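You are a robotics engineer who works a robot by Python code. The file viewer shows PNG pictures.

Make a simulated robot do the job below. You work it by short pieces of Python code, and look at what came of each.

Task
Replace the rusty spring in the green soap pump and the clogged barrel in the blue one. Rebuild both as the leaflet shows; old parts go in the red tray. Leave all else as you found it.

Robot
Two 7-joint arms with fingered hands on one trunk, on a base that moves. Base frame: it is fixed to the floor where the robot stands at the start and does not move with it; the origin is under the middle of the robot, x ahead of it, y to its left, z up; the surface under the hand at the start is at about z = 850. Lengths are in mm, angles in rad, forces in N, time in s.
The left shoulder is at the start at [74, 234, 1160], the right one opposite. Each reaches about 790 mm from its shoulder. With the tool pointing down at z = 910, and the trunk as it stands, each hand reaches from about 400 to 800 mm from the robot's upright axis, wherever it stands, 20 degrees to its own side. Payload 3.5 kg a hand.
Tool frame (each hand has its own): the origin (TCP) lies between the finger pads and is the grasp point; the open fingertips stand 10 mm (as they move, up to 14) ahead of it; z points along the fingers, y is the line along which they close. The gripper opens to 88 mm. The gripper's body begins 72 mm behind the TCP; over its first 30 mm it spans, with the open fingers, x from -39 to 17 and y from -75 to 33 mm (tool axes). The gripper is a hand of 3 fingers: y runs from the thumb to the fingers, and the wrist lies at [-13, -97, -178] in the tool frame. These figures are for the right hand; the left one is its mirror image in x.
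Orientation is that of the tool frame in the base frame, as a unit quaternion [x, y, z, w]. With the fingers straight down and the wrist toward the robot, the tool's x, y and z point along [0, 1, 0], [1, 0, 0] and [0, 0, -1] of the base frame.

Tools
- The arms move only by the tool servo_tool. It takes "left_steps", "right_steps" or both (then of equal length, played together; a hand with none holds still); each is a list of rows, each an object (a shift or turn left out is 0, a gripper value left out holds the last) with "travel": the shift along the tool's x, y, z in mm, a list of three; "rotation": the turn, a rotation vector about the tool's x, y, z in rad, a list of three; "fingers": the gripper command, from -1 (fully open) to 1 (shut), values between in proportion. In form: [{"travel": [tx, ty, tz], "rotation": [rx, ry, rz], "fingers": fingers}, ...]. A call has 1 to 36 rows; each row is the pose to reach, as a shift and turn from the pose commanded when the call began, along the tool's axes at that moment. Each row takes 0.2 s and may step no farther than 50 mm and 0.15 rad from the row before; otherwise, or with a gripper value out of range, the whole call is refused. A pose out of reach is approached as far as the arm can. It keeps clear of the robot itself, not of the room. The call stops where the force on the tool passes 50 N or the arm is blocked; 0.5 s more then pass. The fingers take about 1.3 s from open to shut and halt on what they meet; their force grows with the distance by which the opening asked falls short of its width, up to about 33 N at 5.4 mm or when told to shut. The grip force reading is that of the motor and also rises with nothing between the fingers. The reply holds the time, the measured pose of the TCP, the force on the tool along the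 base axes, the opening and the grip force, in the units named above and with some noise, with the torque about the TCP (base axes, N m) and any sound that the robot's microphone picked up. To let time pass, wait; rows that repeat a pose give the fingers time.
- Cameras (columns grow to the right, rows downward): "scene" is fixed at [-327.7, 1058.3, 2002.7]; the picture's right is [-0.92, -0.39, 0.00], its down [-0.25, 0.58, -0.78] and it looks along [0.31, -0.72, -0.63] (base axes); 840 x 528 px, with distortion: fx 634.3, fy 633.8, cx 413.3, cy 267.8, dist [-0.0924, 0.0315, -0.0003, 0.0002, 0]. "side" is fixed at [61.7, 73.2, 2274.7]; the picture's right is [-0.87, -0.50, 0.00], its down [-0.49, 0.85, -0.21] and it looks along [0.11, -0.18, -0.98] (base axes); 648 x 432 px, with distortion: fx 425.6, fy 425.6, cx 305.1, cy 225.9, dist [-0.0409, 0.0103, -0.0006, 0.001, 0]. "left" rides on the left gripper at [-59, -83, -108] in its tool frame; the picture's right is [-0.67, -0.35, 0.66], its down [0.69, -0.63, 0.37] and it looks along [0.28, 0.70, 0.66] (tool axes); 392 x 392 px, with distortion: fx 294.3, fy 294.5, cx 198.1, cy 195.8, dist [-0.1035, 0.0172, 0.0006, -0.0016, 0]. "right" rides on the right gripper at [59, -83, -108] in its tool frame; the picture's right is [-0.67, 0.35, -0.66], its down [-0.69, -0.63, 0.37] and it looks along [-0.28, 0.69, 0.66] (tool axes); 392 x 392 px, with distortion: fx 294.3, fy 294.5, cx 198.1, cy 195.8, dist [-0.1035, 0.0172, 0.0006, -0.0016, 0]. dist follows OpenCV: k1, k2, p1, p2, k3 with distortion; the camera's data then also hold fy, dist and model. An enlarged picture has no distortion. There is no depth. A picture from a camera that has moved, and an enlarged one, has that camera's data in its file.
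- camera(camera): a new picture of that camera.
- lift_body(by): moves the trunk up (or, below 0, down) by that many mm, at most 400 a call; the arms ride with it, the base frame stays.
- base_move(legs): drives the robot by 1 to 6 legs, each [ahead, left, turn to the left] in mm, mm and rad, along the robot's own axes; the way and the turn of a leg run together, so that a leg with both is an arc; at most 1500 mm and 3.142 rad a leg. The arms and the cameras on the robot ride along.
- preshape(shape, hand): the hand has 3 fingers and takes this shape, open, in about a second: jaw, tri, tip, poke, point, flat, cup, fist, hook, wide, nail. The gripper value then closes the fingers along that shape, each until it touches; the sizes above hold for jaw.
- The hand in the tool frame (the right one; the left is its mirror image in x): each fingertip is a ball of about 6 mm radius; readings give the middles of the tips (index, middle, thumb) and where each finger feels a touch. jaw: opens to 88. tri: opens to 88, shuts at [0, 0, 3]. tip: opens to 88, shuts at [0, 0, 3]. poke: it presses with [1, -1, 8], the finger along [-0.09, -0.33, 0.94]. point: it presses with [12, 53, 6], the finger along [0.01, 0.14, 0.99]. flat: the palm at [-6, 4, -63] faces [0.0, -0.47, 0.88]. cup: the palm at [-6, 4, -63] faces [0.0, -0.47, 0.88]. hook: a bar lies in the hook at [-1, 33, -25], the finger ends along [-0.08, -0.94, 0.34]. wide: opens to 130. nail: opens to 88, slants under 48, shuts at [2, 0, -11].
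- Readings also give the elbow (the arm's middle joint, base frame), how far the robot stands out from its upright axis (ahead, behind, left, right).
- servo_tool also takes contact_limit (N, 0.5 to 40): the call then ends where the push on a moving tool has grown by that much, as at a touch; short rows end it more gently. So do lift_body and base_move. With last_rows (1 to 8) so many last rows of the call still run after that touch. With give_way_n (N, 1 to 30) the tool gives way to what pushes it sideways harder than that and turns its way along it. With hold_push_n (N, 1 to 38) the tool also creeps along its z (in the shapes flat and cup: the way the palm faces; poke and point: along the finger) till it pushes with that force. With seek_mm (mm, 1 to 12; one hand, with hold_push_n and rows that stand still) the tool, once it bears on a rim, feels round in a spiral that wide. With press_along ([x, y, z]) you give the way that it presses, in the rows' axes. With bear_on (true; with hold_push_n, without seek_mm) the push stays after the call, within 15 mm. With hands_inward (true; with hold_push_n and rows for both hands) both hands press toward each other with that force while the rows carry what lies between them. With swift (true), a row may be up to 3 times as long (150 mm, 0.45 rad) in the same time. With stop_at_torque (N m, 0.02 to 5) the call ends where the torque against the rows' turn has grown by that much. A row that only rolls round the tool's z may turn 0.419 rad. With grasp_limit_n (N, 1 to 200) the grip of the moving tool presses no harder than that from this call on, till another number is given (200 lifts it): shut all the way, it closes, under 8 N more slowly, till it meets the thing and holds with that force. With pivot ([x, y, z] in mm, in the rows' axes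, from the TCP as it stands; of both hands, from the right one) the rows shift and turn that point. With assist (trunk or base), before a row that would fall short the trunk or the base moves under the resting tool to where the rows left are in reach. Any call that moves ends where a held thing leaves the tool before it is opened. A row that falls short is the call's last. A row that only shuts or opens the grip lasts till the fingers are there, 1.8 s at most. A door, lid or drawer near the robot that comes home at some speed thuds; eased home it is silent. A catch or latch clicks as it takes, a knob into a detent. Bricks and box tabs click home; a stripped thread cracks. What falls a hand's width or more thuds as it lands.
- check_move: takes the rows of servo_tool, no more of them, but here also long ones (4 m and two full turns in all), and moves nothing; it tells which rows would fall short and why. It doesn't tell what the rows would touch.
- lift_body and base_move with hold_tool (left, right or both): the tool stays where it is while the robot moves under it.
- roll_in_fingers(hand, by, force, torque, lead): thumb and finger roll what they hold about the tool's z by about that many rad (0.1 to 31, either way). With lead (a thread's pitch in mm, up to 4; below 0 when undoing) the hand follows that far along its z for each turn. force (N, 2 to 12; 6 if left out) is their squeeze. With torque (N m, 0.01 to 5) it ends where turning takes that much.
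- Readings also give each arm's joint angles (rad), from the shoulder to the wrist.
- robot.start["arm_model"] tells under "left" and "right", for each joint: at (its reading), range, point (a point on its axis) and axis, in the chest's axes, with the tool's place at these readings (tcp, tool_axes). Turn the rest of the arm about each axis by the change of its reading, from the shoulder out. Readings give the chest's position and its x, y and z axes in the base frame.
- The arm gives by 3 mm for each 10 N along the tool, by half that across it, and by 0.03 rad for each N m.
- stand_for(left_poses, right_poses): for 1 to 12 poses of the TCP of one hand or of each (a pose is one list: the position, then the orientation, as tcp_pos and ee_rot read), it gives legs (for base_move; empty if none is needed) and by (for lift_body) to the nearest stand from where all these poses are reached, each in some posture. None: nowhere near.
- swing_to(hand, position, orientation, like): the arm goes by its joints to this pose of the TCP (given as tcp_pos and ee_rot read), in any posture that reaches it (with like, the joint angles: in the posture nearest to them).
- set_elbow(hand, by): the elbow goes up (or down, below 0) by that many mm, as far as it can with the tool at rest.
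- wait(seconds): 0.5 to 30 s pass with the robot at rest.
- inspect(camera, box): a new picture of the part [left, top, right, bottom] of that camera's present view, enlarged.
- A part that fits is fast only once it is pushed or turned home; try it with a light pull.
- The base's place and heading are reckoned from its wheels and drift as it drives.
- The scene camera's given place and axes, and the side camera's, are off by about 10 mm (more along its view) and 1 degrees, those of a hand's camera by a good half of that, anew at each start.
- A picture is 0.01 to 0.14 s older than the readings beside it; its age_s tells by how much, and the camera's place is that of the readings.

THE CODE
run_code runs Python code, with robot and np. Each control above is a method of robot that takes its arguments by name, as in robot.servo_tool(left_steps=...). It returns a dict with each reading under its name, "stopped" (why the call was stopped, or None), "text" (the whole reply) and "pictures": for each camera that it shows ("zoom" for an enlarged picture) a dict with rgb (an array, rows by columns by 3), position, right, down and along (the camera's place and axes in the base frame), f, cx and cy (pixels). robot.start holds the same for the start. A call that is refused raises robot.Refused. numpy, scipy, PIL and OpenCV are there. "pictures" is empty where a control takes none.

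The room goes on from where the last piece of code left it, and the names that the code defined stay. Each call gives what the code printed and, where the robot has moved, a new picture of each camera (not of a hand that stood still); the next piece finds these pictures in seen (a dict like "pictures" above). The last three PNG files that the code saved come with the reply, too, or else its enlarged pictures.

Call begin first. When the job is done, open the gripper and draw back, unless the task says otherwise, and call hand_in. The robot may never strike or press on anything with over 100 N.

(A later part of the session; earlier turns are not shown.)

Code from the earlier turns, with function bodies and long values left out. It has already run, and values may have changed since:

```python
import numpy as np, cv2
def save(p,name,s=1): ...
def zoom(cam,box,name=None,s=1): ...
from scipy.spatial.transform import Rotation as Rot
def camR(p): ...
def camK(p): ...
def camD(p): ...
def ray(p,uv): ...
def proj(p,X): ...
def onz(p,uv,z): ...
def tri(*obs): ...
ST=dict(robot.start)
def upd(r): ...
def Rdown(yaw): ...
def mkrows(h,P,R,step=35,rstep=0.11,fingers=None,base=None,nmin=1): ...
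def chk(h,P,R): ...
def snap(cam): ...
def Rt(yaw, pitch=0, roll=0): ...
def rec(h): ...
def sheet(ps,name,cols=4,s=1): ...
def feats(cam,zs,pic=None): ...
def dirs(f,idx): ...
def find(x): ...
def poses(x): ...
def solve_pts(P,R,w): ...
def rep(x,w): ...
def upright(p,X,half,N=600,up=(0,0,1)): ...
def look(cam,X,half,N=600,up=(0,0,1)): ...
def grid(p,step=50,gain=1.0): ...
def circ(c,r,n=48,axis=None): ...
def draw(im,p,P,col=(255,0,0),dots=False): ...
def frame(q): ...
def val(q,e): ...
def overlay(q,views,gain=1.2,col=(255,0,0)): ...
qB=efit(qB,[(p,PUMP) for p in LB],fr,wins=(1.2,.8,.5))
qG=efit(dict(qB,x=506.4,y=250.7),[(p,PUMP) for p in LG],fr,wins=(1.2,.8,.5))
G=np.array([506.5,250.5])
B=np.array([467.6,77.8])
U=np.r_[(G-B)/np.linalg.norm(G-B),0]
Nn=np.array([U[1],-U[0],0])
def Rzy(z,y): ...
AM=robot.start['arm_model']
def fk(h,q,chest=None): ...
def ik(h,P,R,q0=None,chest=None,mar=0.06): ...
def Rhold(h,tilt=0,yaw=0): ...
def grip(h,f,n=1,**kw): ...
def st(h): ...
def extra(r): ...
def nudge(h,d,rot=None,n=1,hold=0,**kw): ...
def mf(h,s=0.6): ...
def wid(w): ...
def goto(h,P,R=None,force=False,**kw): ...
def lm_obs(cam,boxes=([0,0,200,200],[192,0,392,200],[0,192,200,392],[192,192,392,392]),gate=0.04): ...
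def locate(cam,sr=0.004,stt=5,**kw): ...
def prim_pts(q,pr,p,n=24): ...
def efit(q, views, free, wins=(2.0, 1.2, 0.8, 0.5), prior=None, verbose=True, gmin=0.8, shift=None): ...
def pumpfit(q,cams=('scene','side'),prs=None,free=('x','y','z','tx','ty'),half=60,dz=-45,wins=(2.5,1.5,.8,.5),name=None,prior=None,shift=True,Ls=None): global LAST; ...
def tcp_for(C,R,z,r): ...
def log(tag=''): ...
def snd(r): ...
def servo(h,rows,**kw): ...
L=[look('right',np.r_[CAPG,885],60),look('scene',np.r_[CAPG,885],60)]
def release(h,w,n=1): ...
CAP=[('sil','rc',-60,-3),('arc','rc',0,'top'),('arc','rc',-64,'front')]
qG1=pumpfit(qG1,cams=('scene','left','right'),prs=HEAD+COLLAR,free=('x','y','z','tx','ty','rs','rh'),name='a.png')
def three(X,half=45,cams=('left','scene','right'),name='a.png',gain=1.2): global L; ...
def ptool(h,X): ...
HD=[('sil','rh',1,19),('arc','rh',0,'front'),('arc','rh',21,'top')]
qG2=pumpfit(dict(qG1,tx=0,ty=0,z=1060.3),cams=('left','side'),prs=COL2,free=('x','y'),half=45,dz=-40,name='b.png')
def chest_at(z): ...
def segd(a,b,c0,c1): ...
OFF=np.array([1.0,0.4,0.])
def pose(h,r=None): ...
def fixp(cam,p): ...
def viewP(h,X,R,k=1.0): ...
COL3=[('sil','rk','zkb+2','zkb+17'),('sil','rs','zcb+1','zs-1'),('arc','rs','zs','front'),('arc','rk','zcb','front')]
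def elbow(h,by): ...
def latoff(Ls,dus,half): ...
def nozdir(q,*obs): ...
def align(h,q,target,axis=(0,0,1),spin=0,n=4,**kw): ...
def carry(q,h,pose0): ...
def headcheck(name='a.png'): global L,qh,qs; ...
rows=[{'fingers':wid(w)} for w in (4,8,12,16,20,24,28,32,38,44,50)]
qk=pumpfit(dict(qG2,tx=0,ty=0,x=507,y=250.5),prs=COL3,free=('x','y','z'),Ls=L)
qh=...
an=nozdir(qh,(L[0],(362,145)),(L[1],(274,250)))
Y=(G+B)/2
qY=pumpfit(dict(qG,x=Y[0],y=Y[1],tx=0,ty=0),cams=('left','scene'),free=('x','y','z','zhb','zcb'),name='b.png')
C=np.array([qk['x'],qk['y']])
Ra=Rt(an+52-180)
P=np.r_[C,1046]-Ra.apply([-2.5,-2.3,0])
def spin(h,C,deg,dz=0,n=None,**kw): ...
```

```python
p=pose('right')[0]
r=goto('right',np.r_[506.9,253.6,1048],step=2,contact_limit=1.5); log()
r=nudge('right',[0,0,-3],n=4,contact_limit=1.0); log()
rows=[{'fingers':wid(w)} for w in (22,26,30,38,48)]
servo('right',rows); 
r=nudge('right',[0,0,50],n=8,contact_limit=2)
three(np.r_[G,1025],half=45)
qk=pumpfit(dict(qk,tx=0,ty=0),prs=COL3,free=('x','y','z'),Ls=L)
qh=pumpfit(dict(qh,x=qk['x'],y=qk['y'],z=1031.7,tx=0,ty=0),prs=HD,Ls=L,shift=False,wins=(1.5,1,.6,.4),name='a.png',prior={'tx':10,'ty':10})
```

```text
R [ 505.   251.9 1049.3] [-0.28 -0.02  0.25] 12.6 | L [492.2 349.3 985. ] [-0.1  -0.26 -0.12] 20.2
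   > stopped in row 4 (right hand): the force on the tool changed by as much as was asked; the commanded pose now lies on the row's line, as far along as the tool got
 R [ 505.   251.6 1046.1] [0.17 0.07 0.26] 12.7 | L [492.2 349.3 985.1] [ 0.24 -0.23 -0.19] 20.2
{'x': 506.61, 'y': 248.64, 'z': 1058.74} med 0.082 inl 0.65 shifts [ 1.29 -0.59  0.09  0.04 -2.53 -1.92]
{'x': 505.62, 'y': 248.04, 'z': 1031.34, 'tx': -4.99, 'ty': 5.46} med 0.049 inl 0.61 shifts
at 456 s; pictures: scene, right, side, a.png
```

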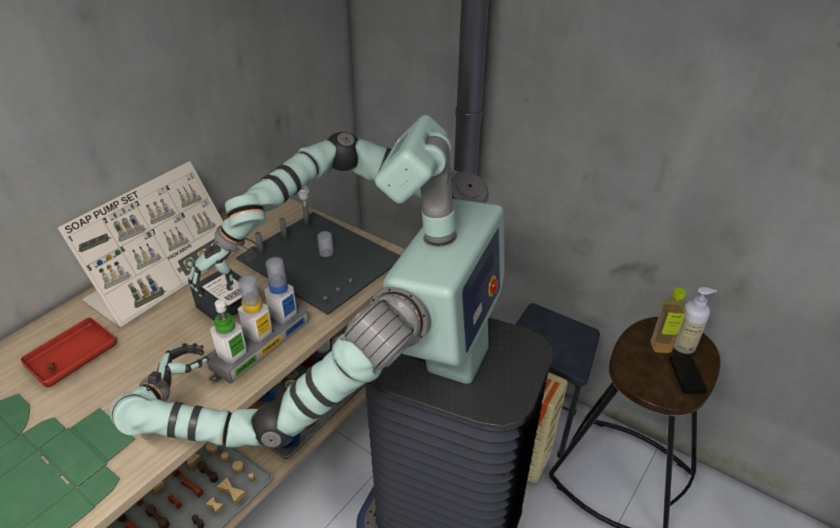

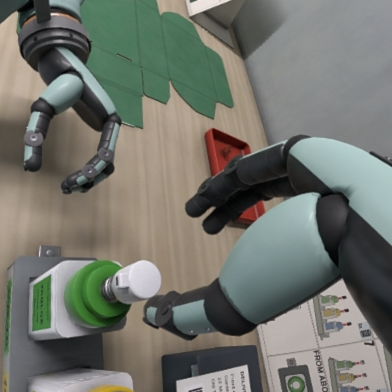

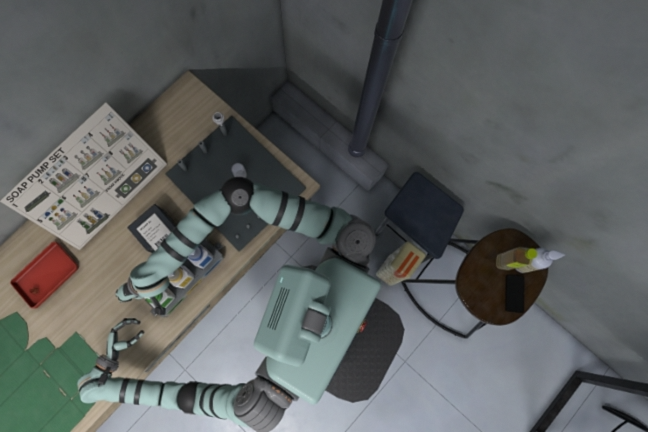

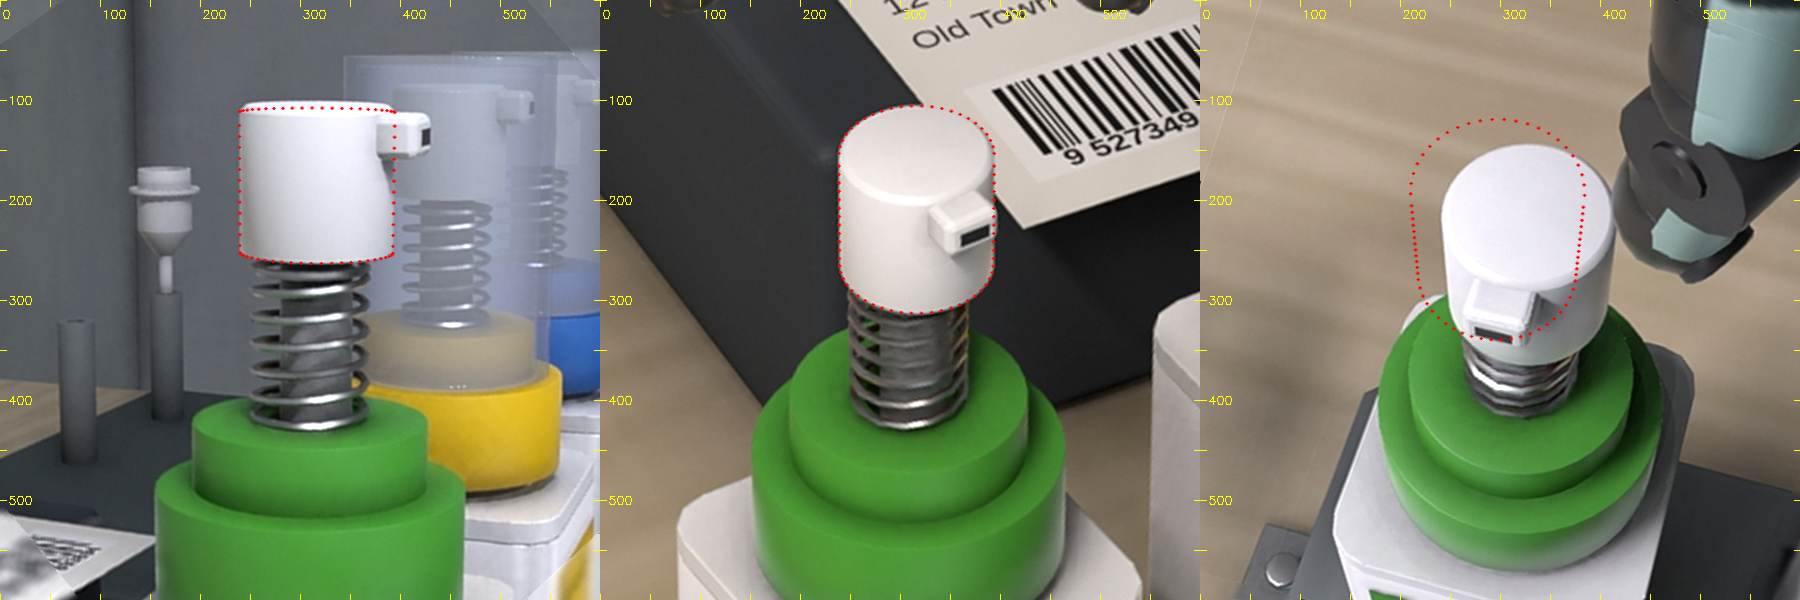

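```python
an=nozdir(qh,(L[0],(426,135)),(L[1],(374,235)))
goto('right',np.r_[500,240,1135],Rt(36))
goto('right',np.r_[490,60,1135],Rt(25))
CAPG=np.array([519.5,-234]); Rm=Rt(10)
goto('right',np.r_[CAPG,1080],Rm)
goto('right',np.r_[CAPG,960],Rm,step=25,contact_limit=4); grip('right',wid(66)); print(ST['right_joint angles'])
qc=pumpfit(dict(x=519.5,y=-234,z=921.7,rc=21.27,tx=0,ty=0),cams=('scene','right'),prs=CAP,free=('x','y'),dz=-30,wins=(1.5,1,.6,.4),name='a.png')
```

```text
nozzle [ 489.02  252.33 1049.2 ] [0.07 0.07] r 17.03415784405592 angle 165.7627321032826
goto err right [2.2 1.5 2.5] [ 0.17 -0.38  0.32]
goto err right [-5.6 -2.1 -0.5] [-0.35  0.29 -0.18]
[1.616, 1.503, -1.773, 1.993, -2.26, 0.756, -2.354]
{'x': 519.26, 'y': -235.79} med 0.05 inl 0.78 shifts [-0.18 -0.41 -0.69  0.39]
at 467 s; pictures: scene, right, side, a.png
```

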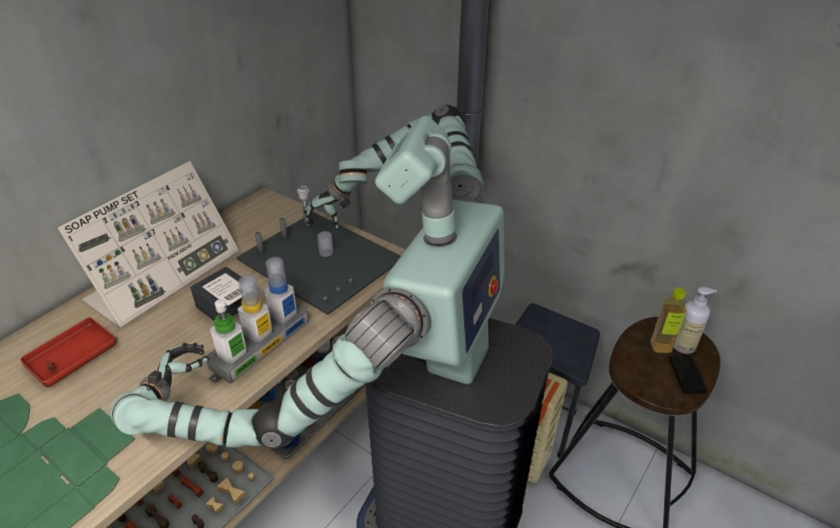

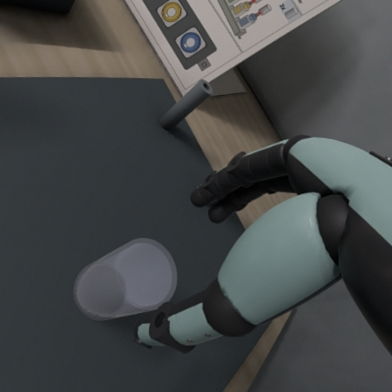

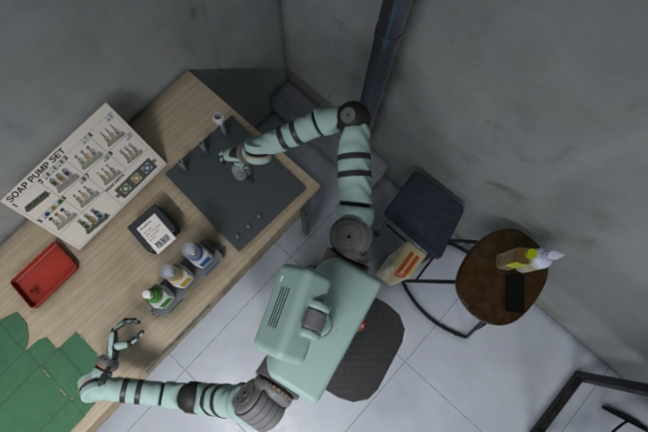

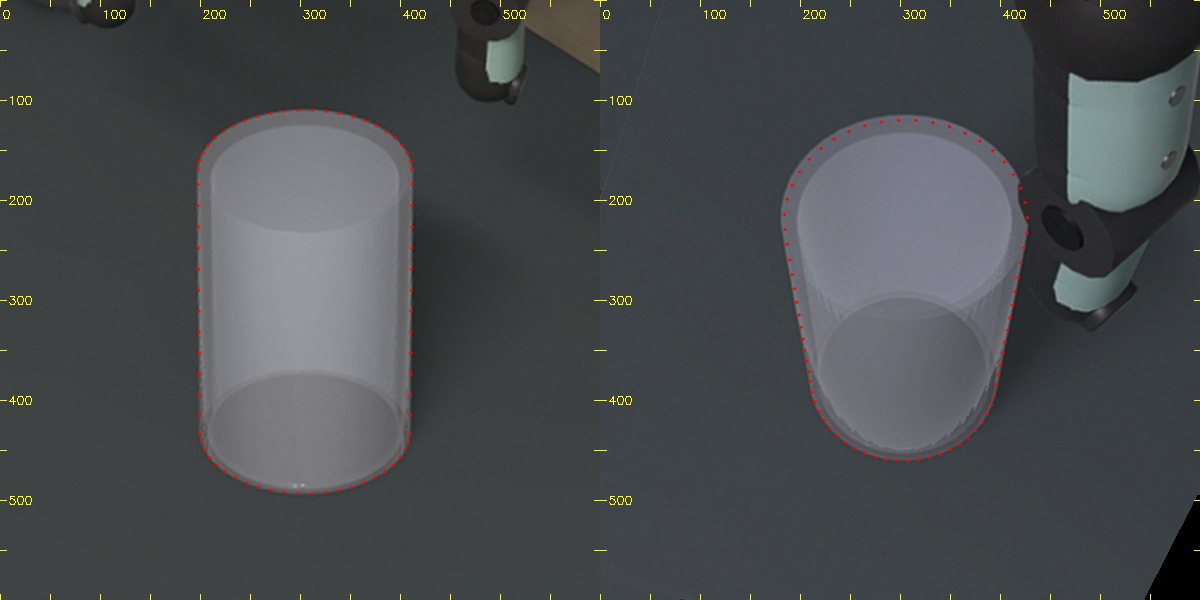

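```python
P=np.r_[qc['x'],qc['y'],903]-Rm.apply([-2.5,-2,0])
goto('right',P+[0,0,32],Rm,step=10,contact_limit=3)
goto('right',P,Rm,step=8,contact_limit=3,fix=2); st('right')
r=grip('right',1,grasp_limit_n=4); st('right'); r=grip('right',1,grasp_limit_n=6); log(); st('right')
nudge('right',[0,0,30],n=6,contact_limit=3)
goto('right',np.r_[510,-200,1150],Rm)
goto('right',np.r_[490,60,1155],Rt(25))
Rg=Rt(32)
C=np.array([qk['x'],qk['y']])
P=np.r_[C+[-2,0],1055+45+12]-Rg.apply([-3,-2.5,0])
goto('right',P+[0,0,35],Rg); goto('right',P,Rg,step=12,contact_limit=3,fix=1); st('right')
three(np.r_[C,1060],half=70)
```

```text
right p [ 519.9 -232.9  904.4] F [0.7, 0.8, 0.8] T [-0.01, -0.02, 0.03] w 68.0 gf 0.0 tips [[7.5, 38.1, 3.7], [-7.9, 39.3, 3.0], [0.2, -39.6, 3.3]]
right p [ 519.4 -233.8  904.7] F [-0.2, -0.6, 1.6] T [-0.02, 0.01, 0.0] w 36.1 gf 3.2 tips [[7.6, 17.0, 4.3], [-8.0, 17.4, 3.3], [-0.4, -32.5, 2.7]]
 R [ 519.4 -233.8  904.8] [ 0.08 -0.13  0.06] 31.8 | L [493.2 349.3 985.9] [0.05 0.11 0.28] 20.2
right p [ 519.4 -233.8  904.8] F [0.2, 0.3, -0.1] T [-0.04, -0.05, 0.0] w 31.8 gf 5.6 tips [[8.6, 17.2, 4.5], [-6.8, 17.2, 3.3], [0.2, -30.6, 2.7]]
goto err right [ 1.3  0.5 -3.2] [-0.12 -0.19 -0.25]
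goto err right [-2.84 -1.11  1.2 ] [-0.26  0.01  0.36]
right p [ 503.1  252.3 1111.9] F [0.5, -0.6, -0.3] T [0.0, -0.02, 0.0] w 31.4 gf 6.4 tips [[6.9, 17.4, 3.6], [-6.6, 17.6, 3.4], [1.1, -30.5, 3.2]]
at 486 s; pictures: scene, right, side, a.png
```

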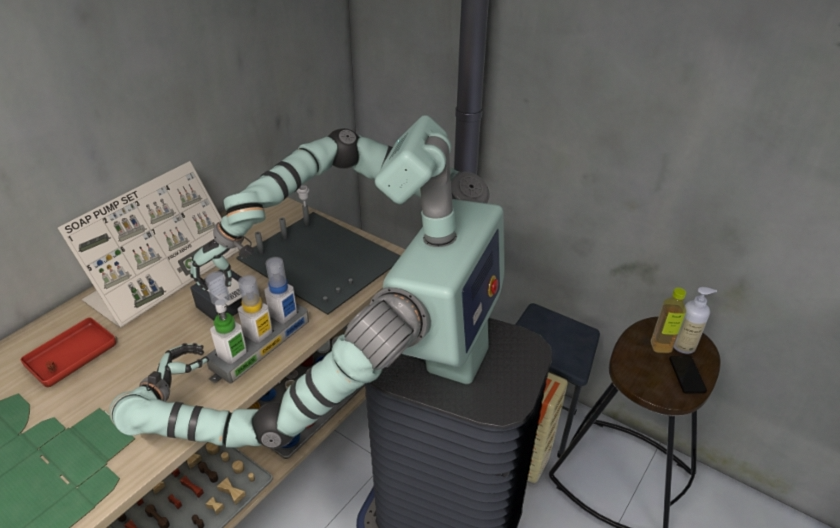

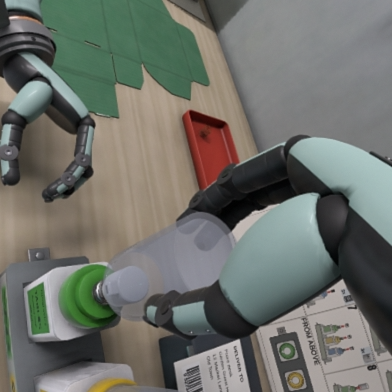

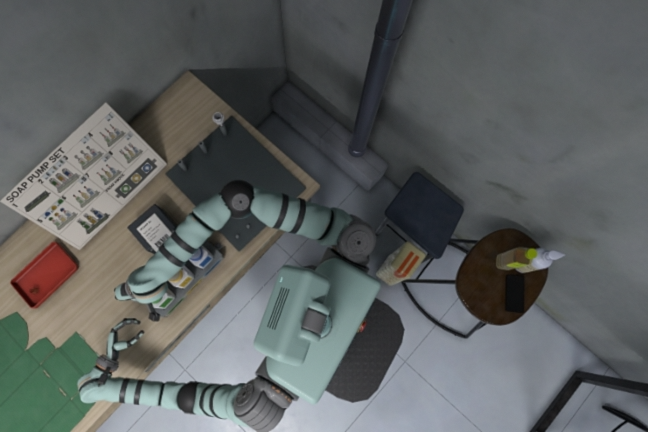

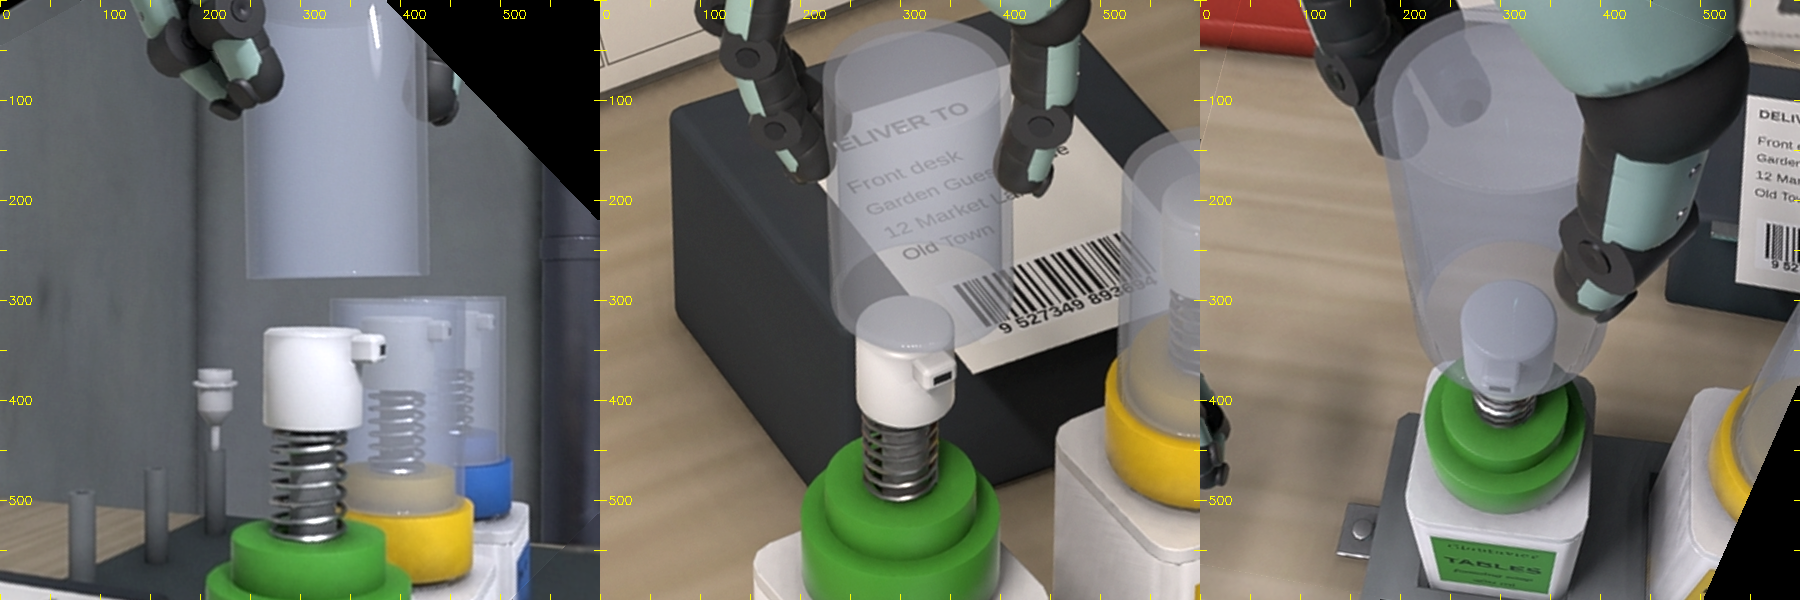

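```python
HC=[('sil','rk','zkb+2','zkb+17'),('sil','rs','zcb+1','zs-1'),('arc','rs','zs','front'),('arc','rk','zcb','front')]
qk=pumpfit(dict(qk,x=506.3,y=249,z=1059.6),prs=HC,free=('x','y'),Ls=L,wins=(1.5,1,.6,.4))
d=latoff(L,[25,17,-3],70)
CAPB=[('sil','rc',1,36),('arc','rc',0,'front')]
qcap=pumpfit(dict(x=qk['x']-0.9+d[0],y=qk['y']-0.5+d[1],z=1066,rc=21.27,tx=15,ty=0),prs=CAPB,Ls=L,shift=False,wins=(1.2,.8,.6,.4),name='a.png',prior={'tx':20,'ty':20})
print(ptool('right',frame(qcap)[0]))
```

```text
{'x': 505.76, 'y': 248.96} med 0.072 inl 0.69 shifts [ 1.03  1.1  -0.18  0.15  1.26 -0.15]
offset [-6.25  1.07] res [ 0.24 -0.38  0.24]
{'x': 498.72, 'y': 248.72, 'z': 1066.32, 'tx': 18.41, 'ty': 14.54} med 0.051 inl 0.65 shifts 
[-0.34 -6.48 45.61]
at 486 s; pictures: a.png
```

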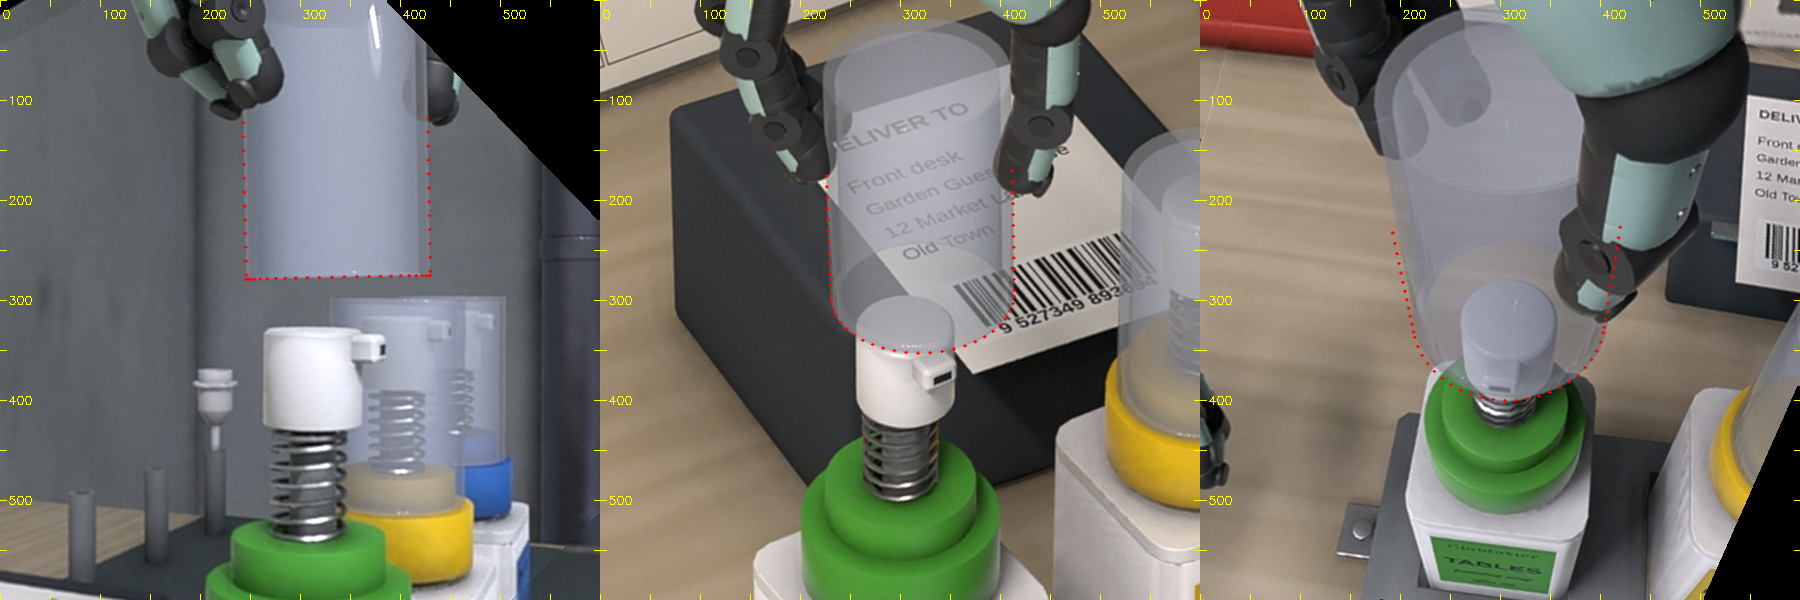

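```python
C=np.array([qk['x'],qk['y']])
qcap=align('right',qcap,np.r_[C+[-3.3,0.2],1060],contact_limit=1.5); print(frame(qcap))
qcap=align('right',qcap,np.r_[C+[-3.3,0.2],1040],n=8,contact_limit=1.5); print(frame(qcap))
qcap=align('right',qcap,np.r_[C,1012],n=10,contact_limit=1.5); print(frame(qcap)); log()
L=[look(c,np.r_[C,1020],50) for c in('left','scene','right')]
HC2=[('sil','rk','zkb+2','zkb+17'),('arc','rs','zcb','front'),('arc','rk','zcb','front'),('sil','rs','zcb+1','zs-1')]
qk=pumpfit(qk,prs=HC2,free=('x','y'),Ls=L,wins=(1.5,1,.6,.4))
qcap=pumpfit(qcap,prs=CAPB,Ls=L,shift=False,wins=(1.2,.8,.6,.4),name='a.png',prior={'tx':20,'ty':20})
```

```text
(array([ 504.6 ,  249.73, 1060.08]), array([ 0., -0.,  1.]))
(array([ 501.2 ,  249.03, 1038.38]), array([ 0., -0.,  1.]))
(array([ 506.86,  248.08, 1014.  ]), array([0.  , 0.01, 1.  ]))
 R [ 510.3  251.5 1059.9] [ 0.02  0.14 -0.05] 31.5 | L [492.9 351.  985.7] [-0.05  0.11  0.14] 20.2
{'x': 505.61, 'y': 248.98} med 0.065 inl 0.83 shifts [ 1.05  0.32 -0.27 -0.06  1.08 -0.39]
{'x': 505.84, 'y': 248.69, 'z': 1012.76, 'tx': -10.63, 'ty': 17.34} med 0.053 inl 0.77 shifts
at 492 s; pictures: scene, right, side, a.png
```

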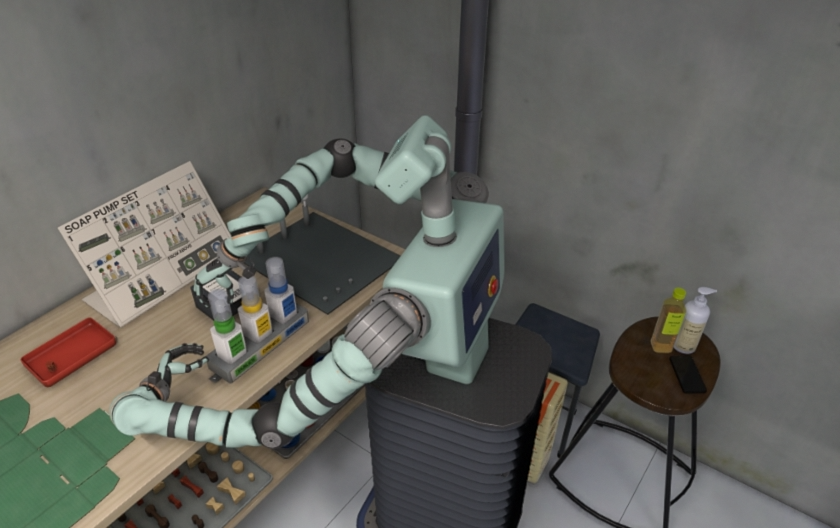

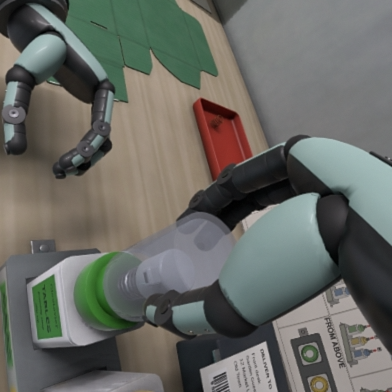

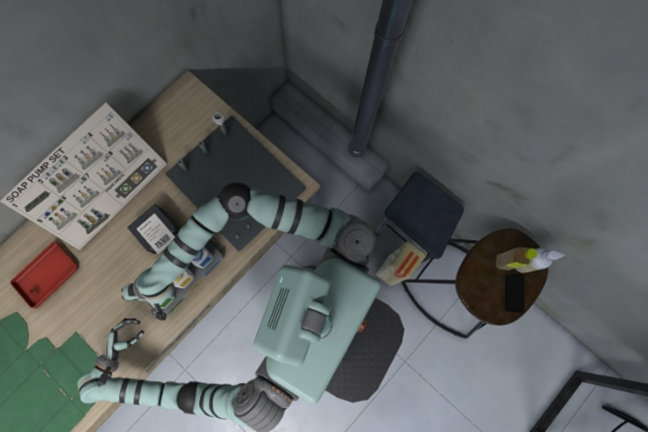

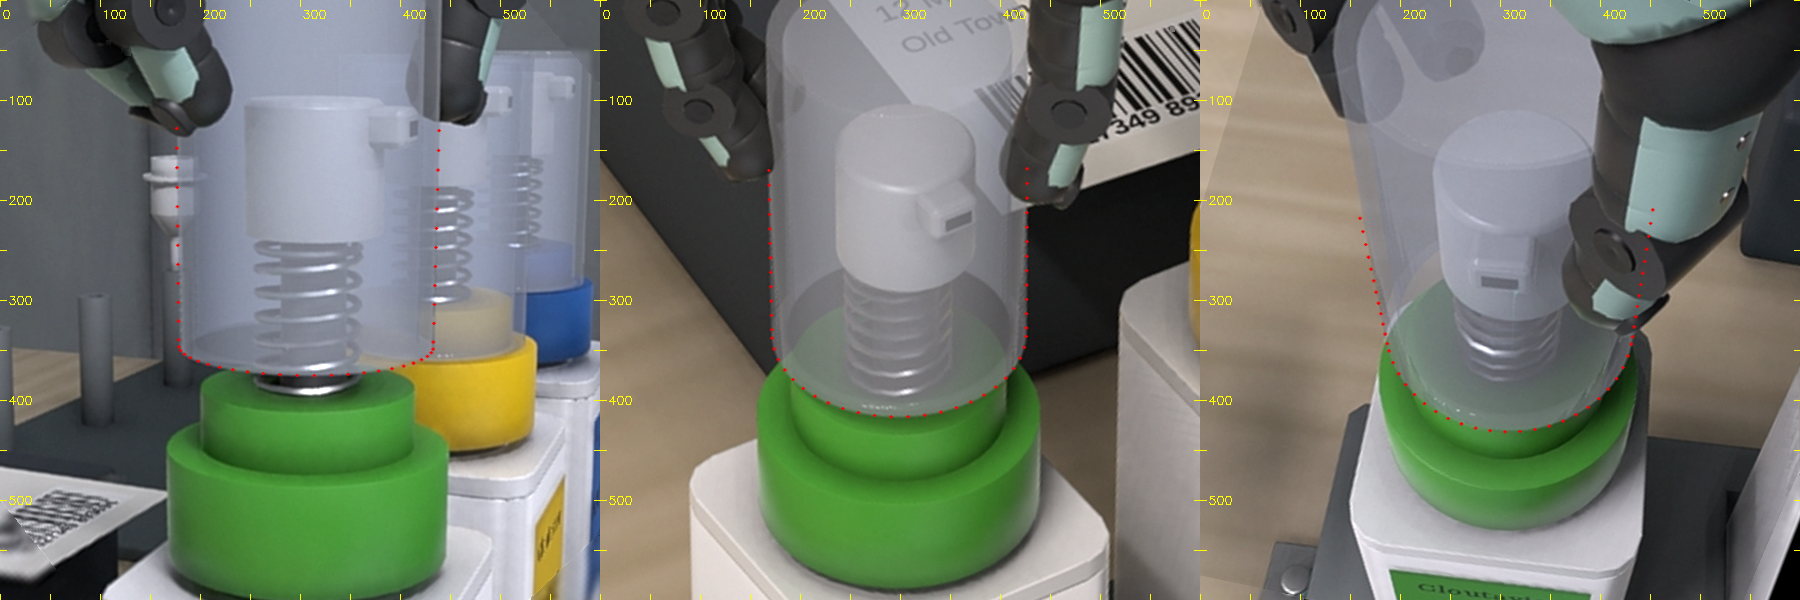

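```python
pc=pose('right')
r=nudge('right',[-0.2,0.3,-19],n=19,contact_limit=2.5); log()
qcap=carry(qcap,'right',pc); print(frame(qcap))
three(np.r_[C,1020],half=50)
```

```text
> stopped in row 19 (right hand): the force on the tool changed by as much as was asked; the commanded pose now lies on the row's line, as far along as the tool got
 R [ 510.3  252.8 1041.5] [-0.08 -0.54  1.54] 31.7 | L [492.8 350.9 985.7] [-0.23 -0.01  0.1 ] 20.2
(array([505.71, 249.95, 994.37]), array([-0.01,  0.02,  1.  ]))
at 497 s; pictures: scene, right, side, a.png
```

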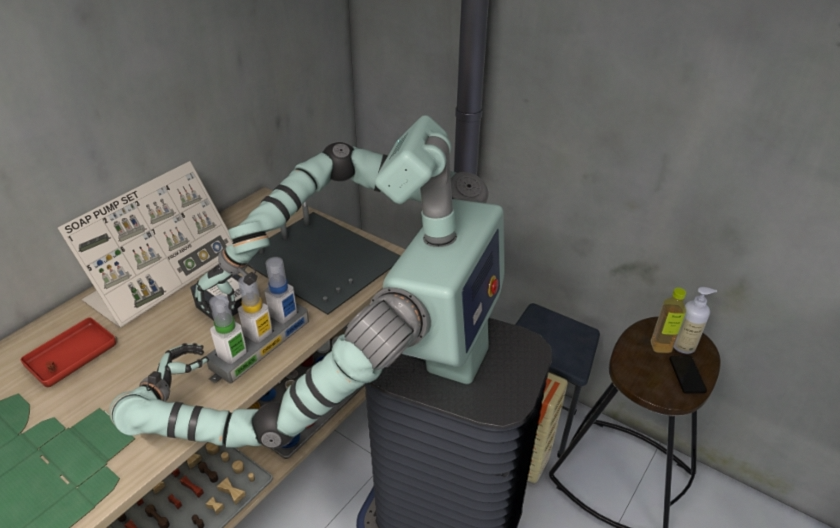

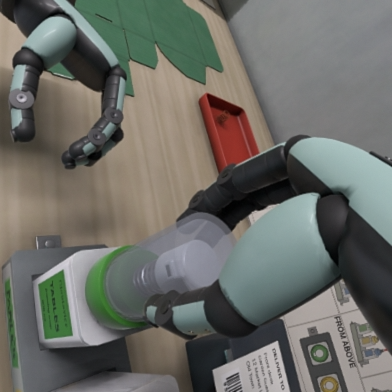

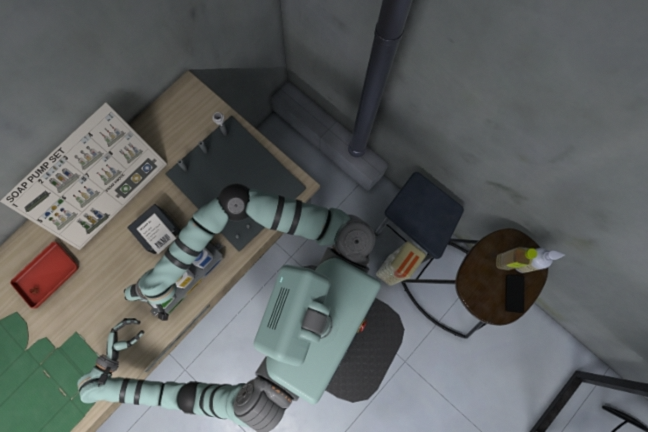

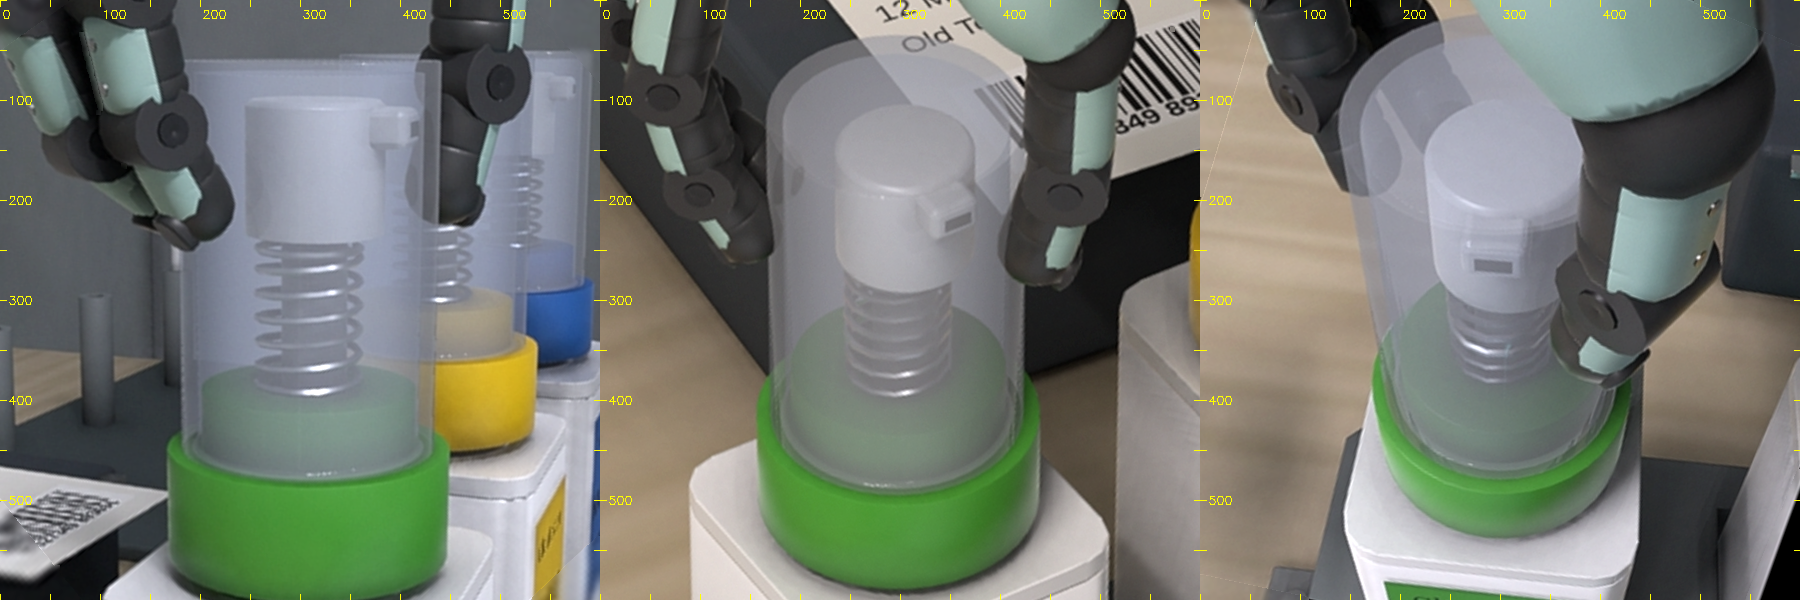

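```python
rows=[{'fingers':wid(w)} for w in (42,46,50,58,66)]
servo('right',rows); nudge('right',[0,0,45],n=8,contact_limit=2)
grip('right',wid(8)); st('right')
goto('right',np.r_[C,1078],Rg,step=6,contact_limit=3,fix=1)
r=nudge('right',[0,0,-14],n=14,contact_limit=9); log()
nudge('right',[0,0,50],n=6)
qGf=pumpfit(dict(qG,x=C[0],y=C[1],z=1059.6,tx=0,ty=0),cams=('left','scene'),free=('x','y','z','zhb','tx','ty'),name='a.png')
```

```text
right p [ 510.5  251.6 1085.9] F [-0.4, 0.3, -0.1] T [0.0, 0.0, 0.02] w 10.2 gf 5.8 tips [[7.0, 10.5, 2.6], [-8.3, 10.4, 2.9], [0.3, -12.1, 1.7]]
goto err right [ 0.54 -2.06  1.7 ] [-0.08  0.57  0.36]
   > stopped in row 14 (right hand): the force on the tool changed by as much as was asked; the commanded pose now lies on the row's line, as far along as the tool got
 R [ 504.2  248.6 1070. ] [ 0.27 -0.31  2.37] 7.3 | L [492.7 350.8 985.8] [ 0.25 -0.08  0.04] 20.2
{'x': 505.12, 'y': 248.47, 'z': 1059.97, 'zhb': -28.48, 'tx': -0.73, 'ty': -19.59} med 0.097 inl 0.52 shifts [ 0.63  0.6   0.18 -0.26]
at 511 s; pictures: scene, right, side, a.png
```

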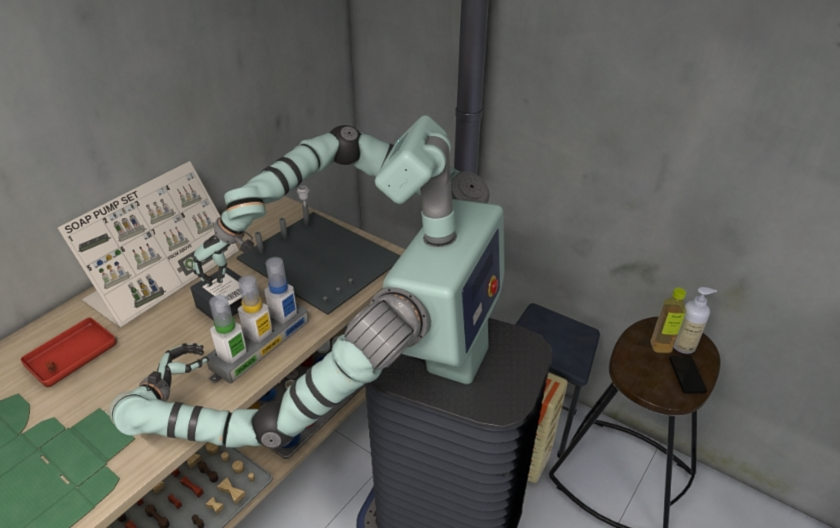

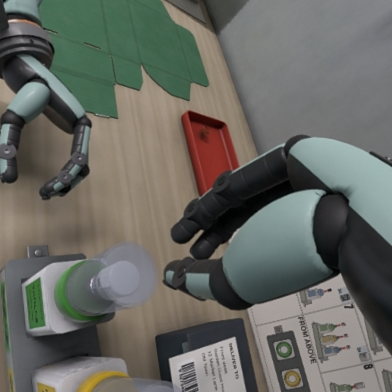

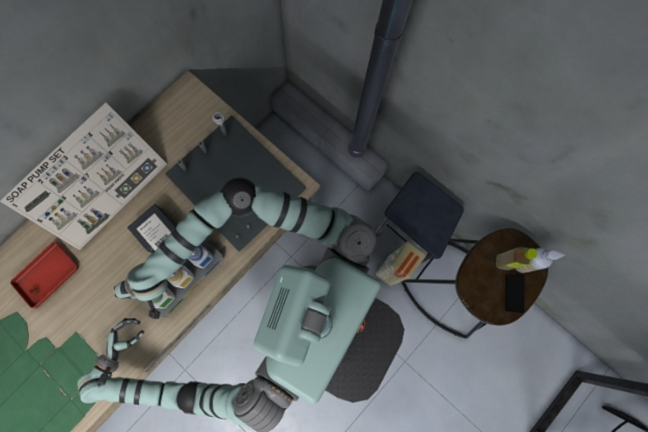

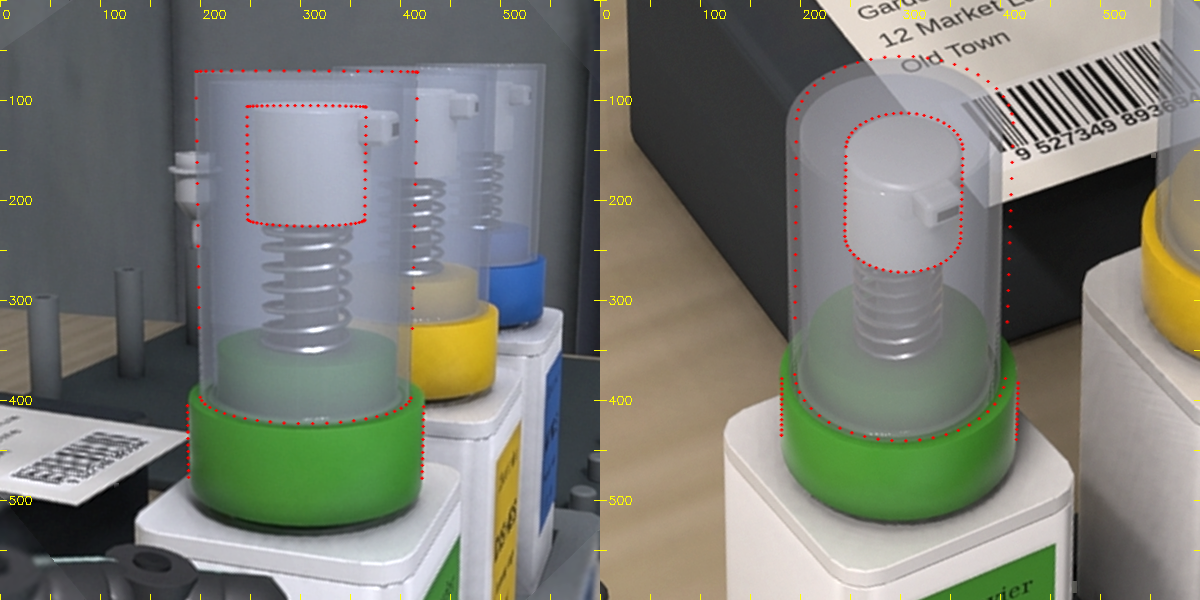

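```python
def chest_now(): return np.array(ST['chest position'])+[5,0,-3]+OFF,np.array(ST['chest axes']).T
print(ST['chest position'],ST['left_joint angles'],ST['right_joint angles'])
def iks(h,P,R,n=10,seeds=()):
    rg=np.array(AM[h]['range']); rs=np.random.RandomState(0); out=[]
    for q0 in list(seeds)+[ST[h+'_joint angles']]+[rs.uniform(rg[:,0],rg[:,1]) for i in range(n)]:
        q,e,pts=ik(h,np.array(P,float),R,q0,chest=chest_now(),mar=0.12)
        if e<3: out.append((q,pts))
    for q,pts in out[:5]: print('   ',q,'elb',pts[3].round(),'wr',pts[5].round())
    return out
print('right from right')
for tilt in (10,25):
    iks('right',np.r_[B,945]-U*5,Rhold('right',tilt),4,seeds=[[0.55,0.76,0.2,1.5,-2.57,1.5,-0.57]])
print('left from front, thumb left')
for tilt in (0,20,35):
    z=Nn*np.cos(np.radians(tilt))+[0,0,-np.sin(np.radians(tilt))]
    iks('left',np.r_[B,950]-Nn*15,Rzy(z,-U),3)
print('left from front, thumb right')
for tilt in (10,30):
    z=Nn*np.cos(np.radians(tilt))+[0,0,-np.sin(np.radians(tilt))]
    iks('left',np.r_[B,950]-Nn*15,Rzy(z,U),3)
```

```text
[14.4, 73.0, 1181.5] [0.653, 0.476, 0.438, 1.093, 2.634, -2.449, 1.019] [2.129, 0.312, -1.534, 1.286, -1.918, 1.196, -2.503]
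right from right
    [ 0.1   0.11 -0.35  2.03 -2.74  0.71 -2.3 ] elb [  83. -189.  875.] wr [333. -79. 963.]
    [ 0.1   0.11 -0.35  2.03 -2.74  0.71 -2.3 ] elb [  83. -189.  875.] wr [333. -79. 963.]
    [ 0.1   0.11 -0.35  2.03 -2.74  0.71 -2.3 ] elb [  83. -189.  875.] wr [333. -79. 963.]
    [ 0.56  0.75 -0.99  2.06 -0.3  -0.62  2.88] elb [ 211. -339.  974.] wr [333. -79. 963.]
    [ 0.89  0.87 -1.24  2.15  0.08 -0.94  2.88] elb [ 274. -346. 1046.] wr [ 335.  -68. 1009.]
    [ 0.26  0.29 -0.49  2.13  0.55 -1.01  1.65] elb [ 134. -235.  890.] wr [ 335.  -68. 1009.]
left from front, thumb left
    [ 0.08  0.26 -0.51  2.12  0.89 -0.52 -1.93] elb [ 77. 374. 880.] wr [301. 215. 963.]
    [-0.02  0.04 -0.38  2.12 -2.42  0.74  0.56] elb [ 46. 314. 873.] wr [301. 215. 963.]
    [ 1.23  0.84 -1.82  2.15 -0.68 -1.14  0.87] elb [ 324.  464. 1104.] wr [301. 215. 963.]
    [ 0.53  0.75 -1.05  2.15  2.29  0.49  2.88] elb [203. 485. 968.] wr [301. 215. 963.]
    [ 0.27  0.36 -0.55  2.22  0.76 -0.96 -1.13] elb [139. 400. 896.] wr [ 315.  211. 1023.]
    [ 1.54  0.87 -1.95  2.25 -0.28 -1.03  1.  ] elb [ 348.  446. 1186.] wr [ 315.  211. 1023.]
    [ 0.91  0.89 -1.28  2.25  2.74  0.77  2.88] elb [ 277.  494. 1052.] wr [ 314.  211. 1021.]
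    [ 0.36  0.24 -0.44  2.21  1.   -1.42 -0.91] elb [167. 364. 896.] wr [ 339.  206. 1063.]
left from front, thumb right
    [ 0.27 -0.22 -0.82  1.9  -0.5  -2.04  2.88] elb [119. 221. 893.] wr [ 275.   22. 1028.]
    [ 0.27 -0.22 -0.82  1.9  -0.5  -2.04  2.88] elb [119. 221. 893.] wr [ 275.   22. 1028.]
at 511 s; pictures: none, as the robot has not moved
```

```python
Rb=Rt(30)
goto('right',np.r_[B,1125],Rb); grip('right',wid(64),grasp_limit_n=6)
qB1=pumpfit(dict(qB,tx=0,ty=0,zkb=-83),cams=('scene','right'),free=('x','y'),name='b.png')
B1=np.array([qB1['x'],qB1['y']])
P=np.r_[B1,1042]-Rb.apply([-1,-2.5,0])
goto('right',P+[0,0,35],Rb,step=12,contact_limit=3)
goto('right',P,Rb,step=8,contact_limit=3,fix=2); st('right')
r=grip('right',1,grasp_limit_n=4); r=grip('right',1,grasp_limit_n=6); log(); st('right')
r=nudge('right',[0,0,8],n=8,contact_limit=3); log()
three(np.r_[B1,1020],half=55,cams=('scene','right'))
```

```text
{'x': 466.98, 'y': 77.84} med 0.047 inl 0.83 shifts [-0.31 -0.14  0.44  0.33]
goto err right [-0.25  2.74  0.  ] [-0.06 -0.1  -0.1 ]
right p [ 468.6   79.  1041.4] F [-0.7, -0.4, 0.6] T [0.02, -0.01, -0.02] w 67.2 gf 0.1 tips [[7.6, 38.4, 4.1], [-6.6, 38.0, 3.1], [0.3, -37.6, 3.5]]
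 R [ 468.6   79.  1041.4] [-0.05  0.17  0.04] 33.0 | L [492.9 350.9 985.7] [-0.06 -0.13  0.  ] 20.2
right p [ 468.6   79.  1041.4] F [-0.1, -1.0, -0.4] T [0.01, -0.03, -0.01] w 33.0 gf 3.8 tips [[7.3, 15.9, 3.1], [-7.1, 17.5, 2.9], [-0.5, -31.1, 1.4]]
 R [ 469.8   79.3 1050.3] [ 0.44  0.06 -0.08] 33.0 | L [492.9 350.9 985.7] [-0.05  0.42  0.07] 20.2
at 524 s; pictures: scene, right, side, b.png, a.png
```

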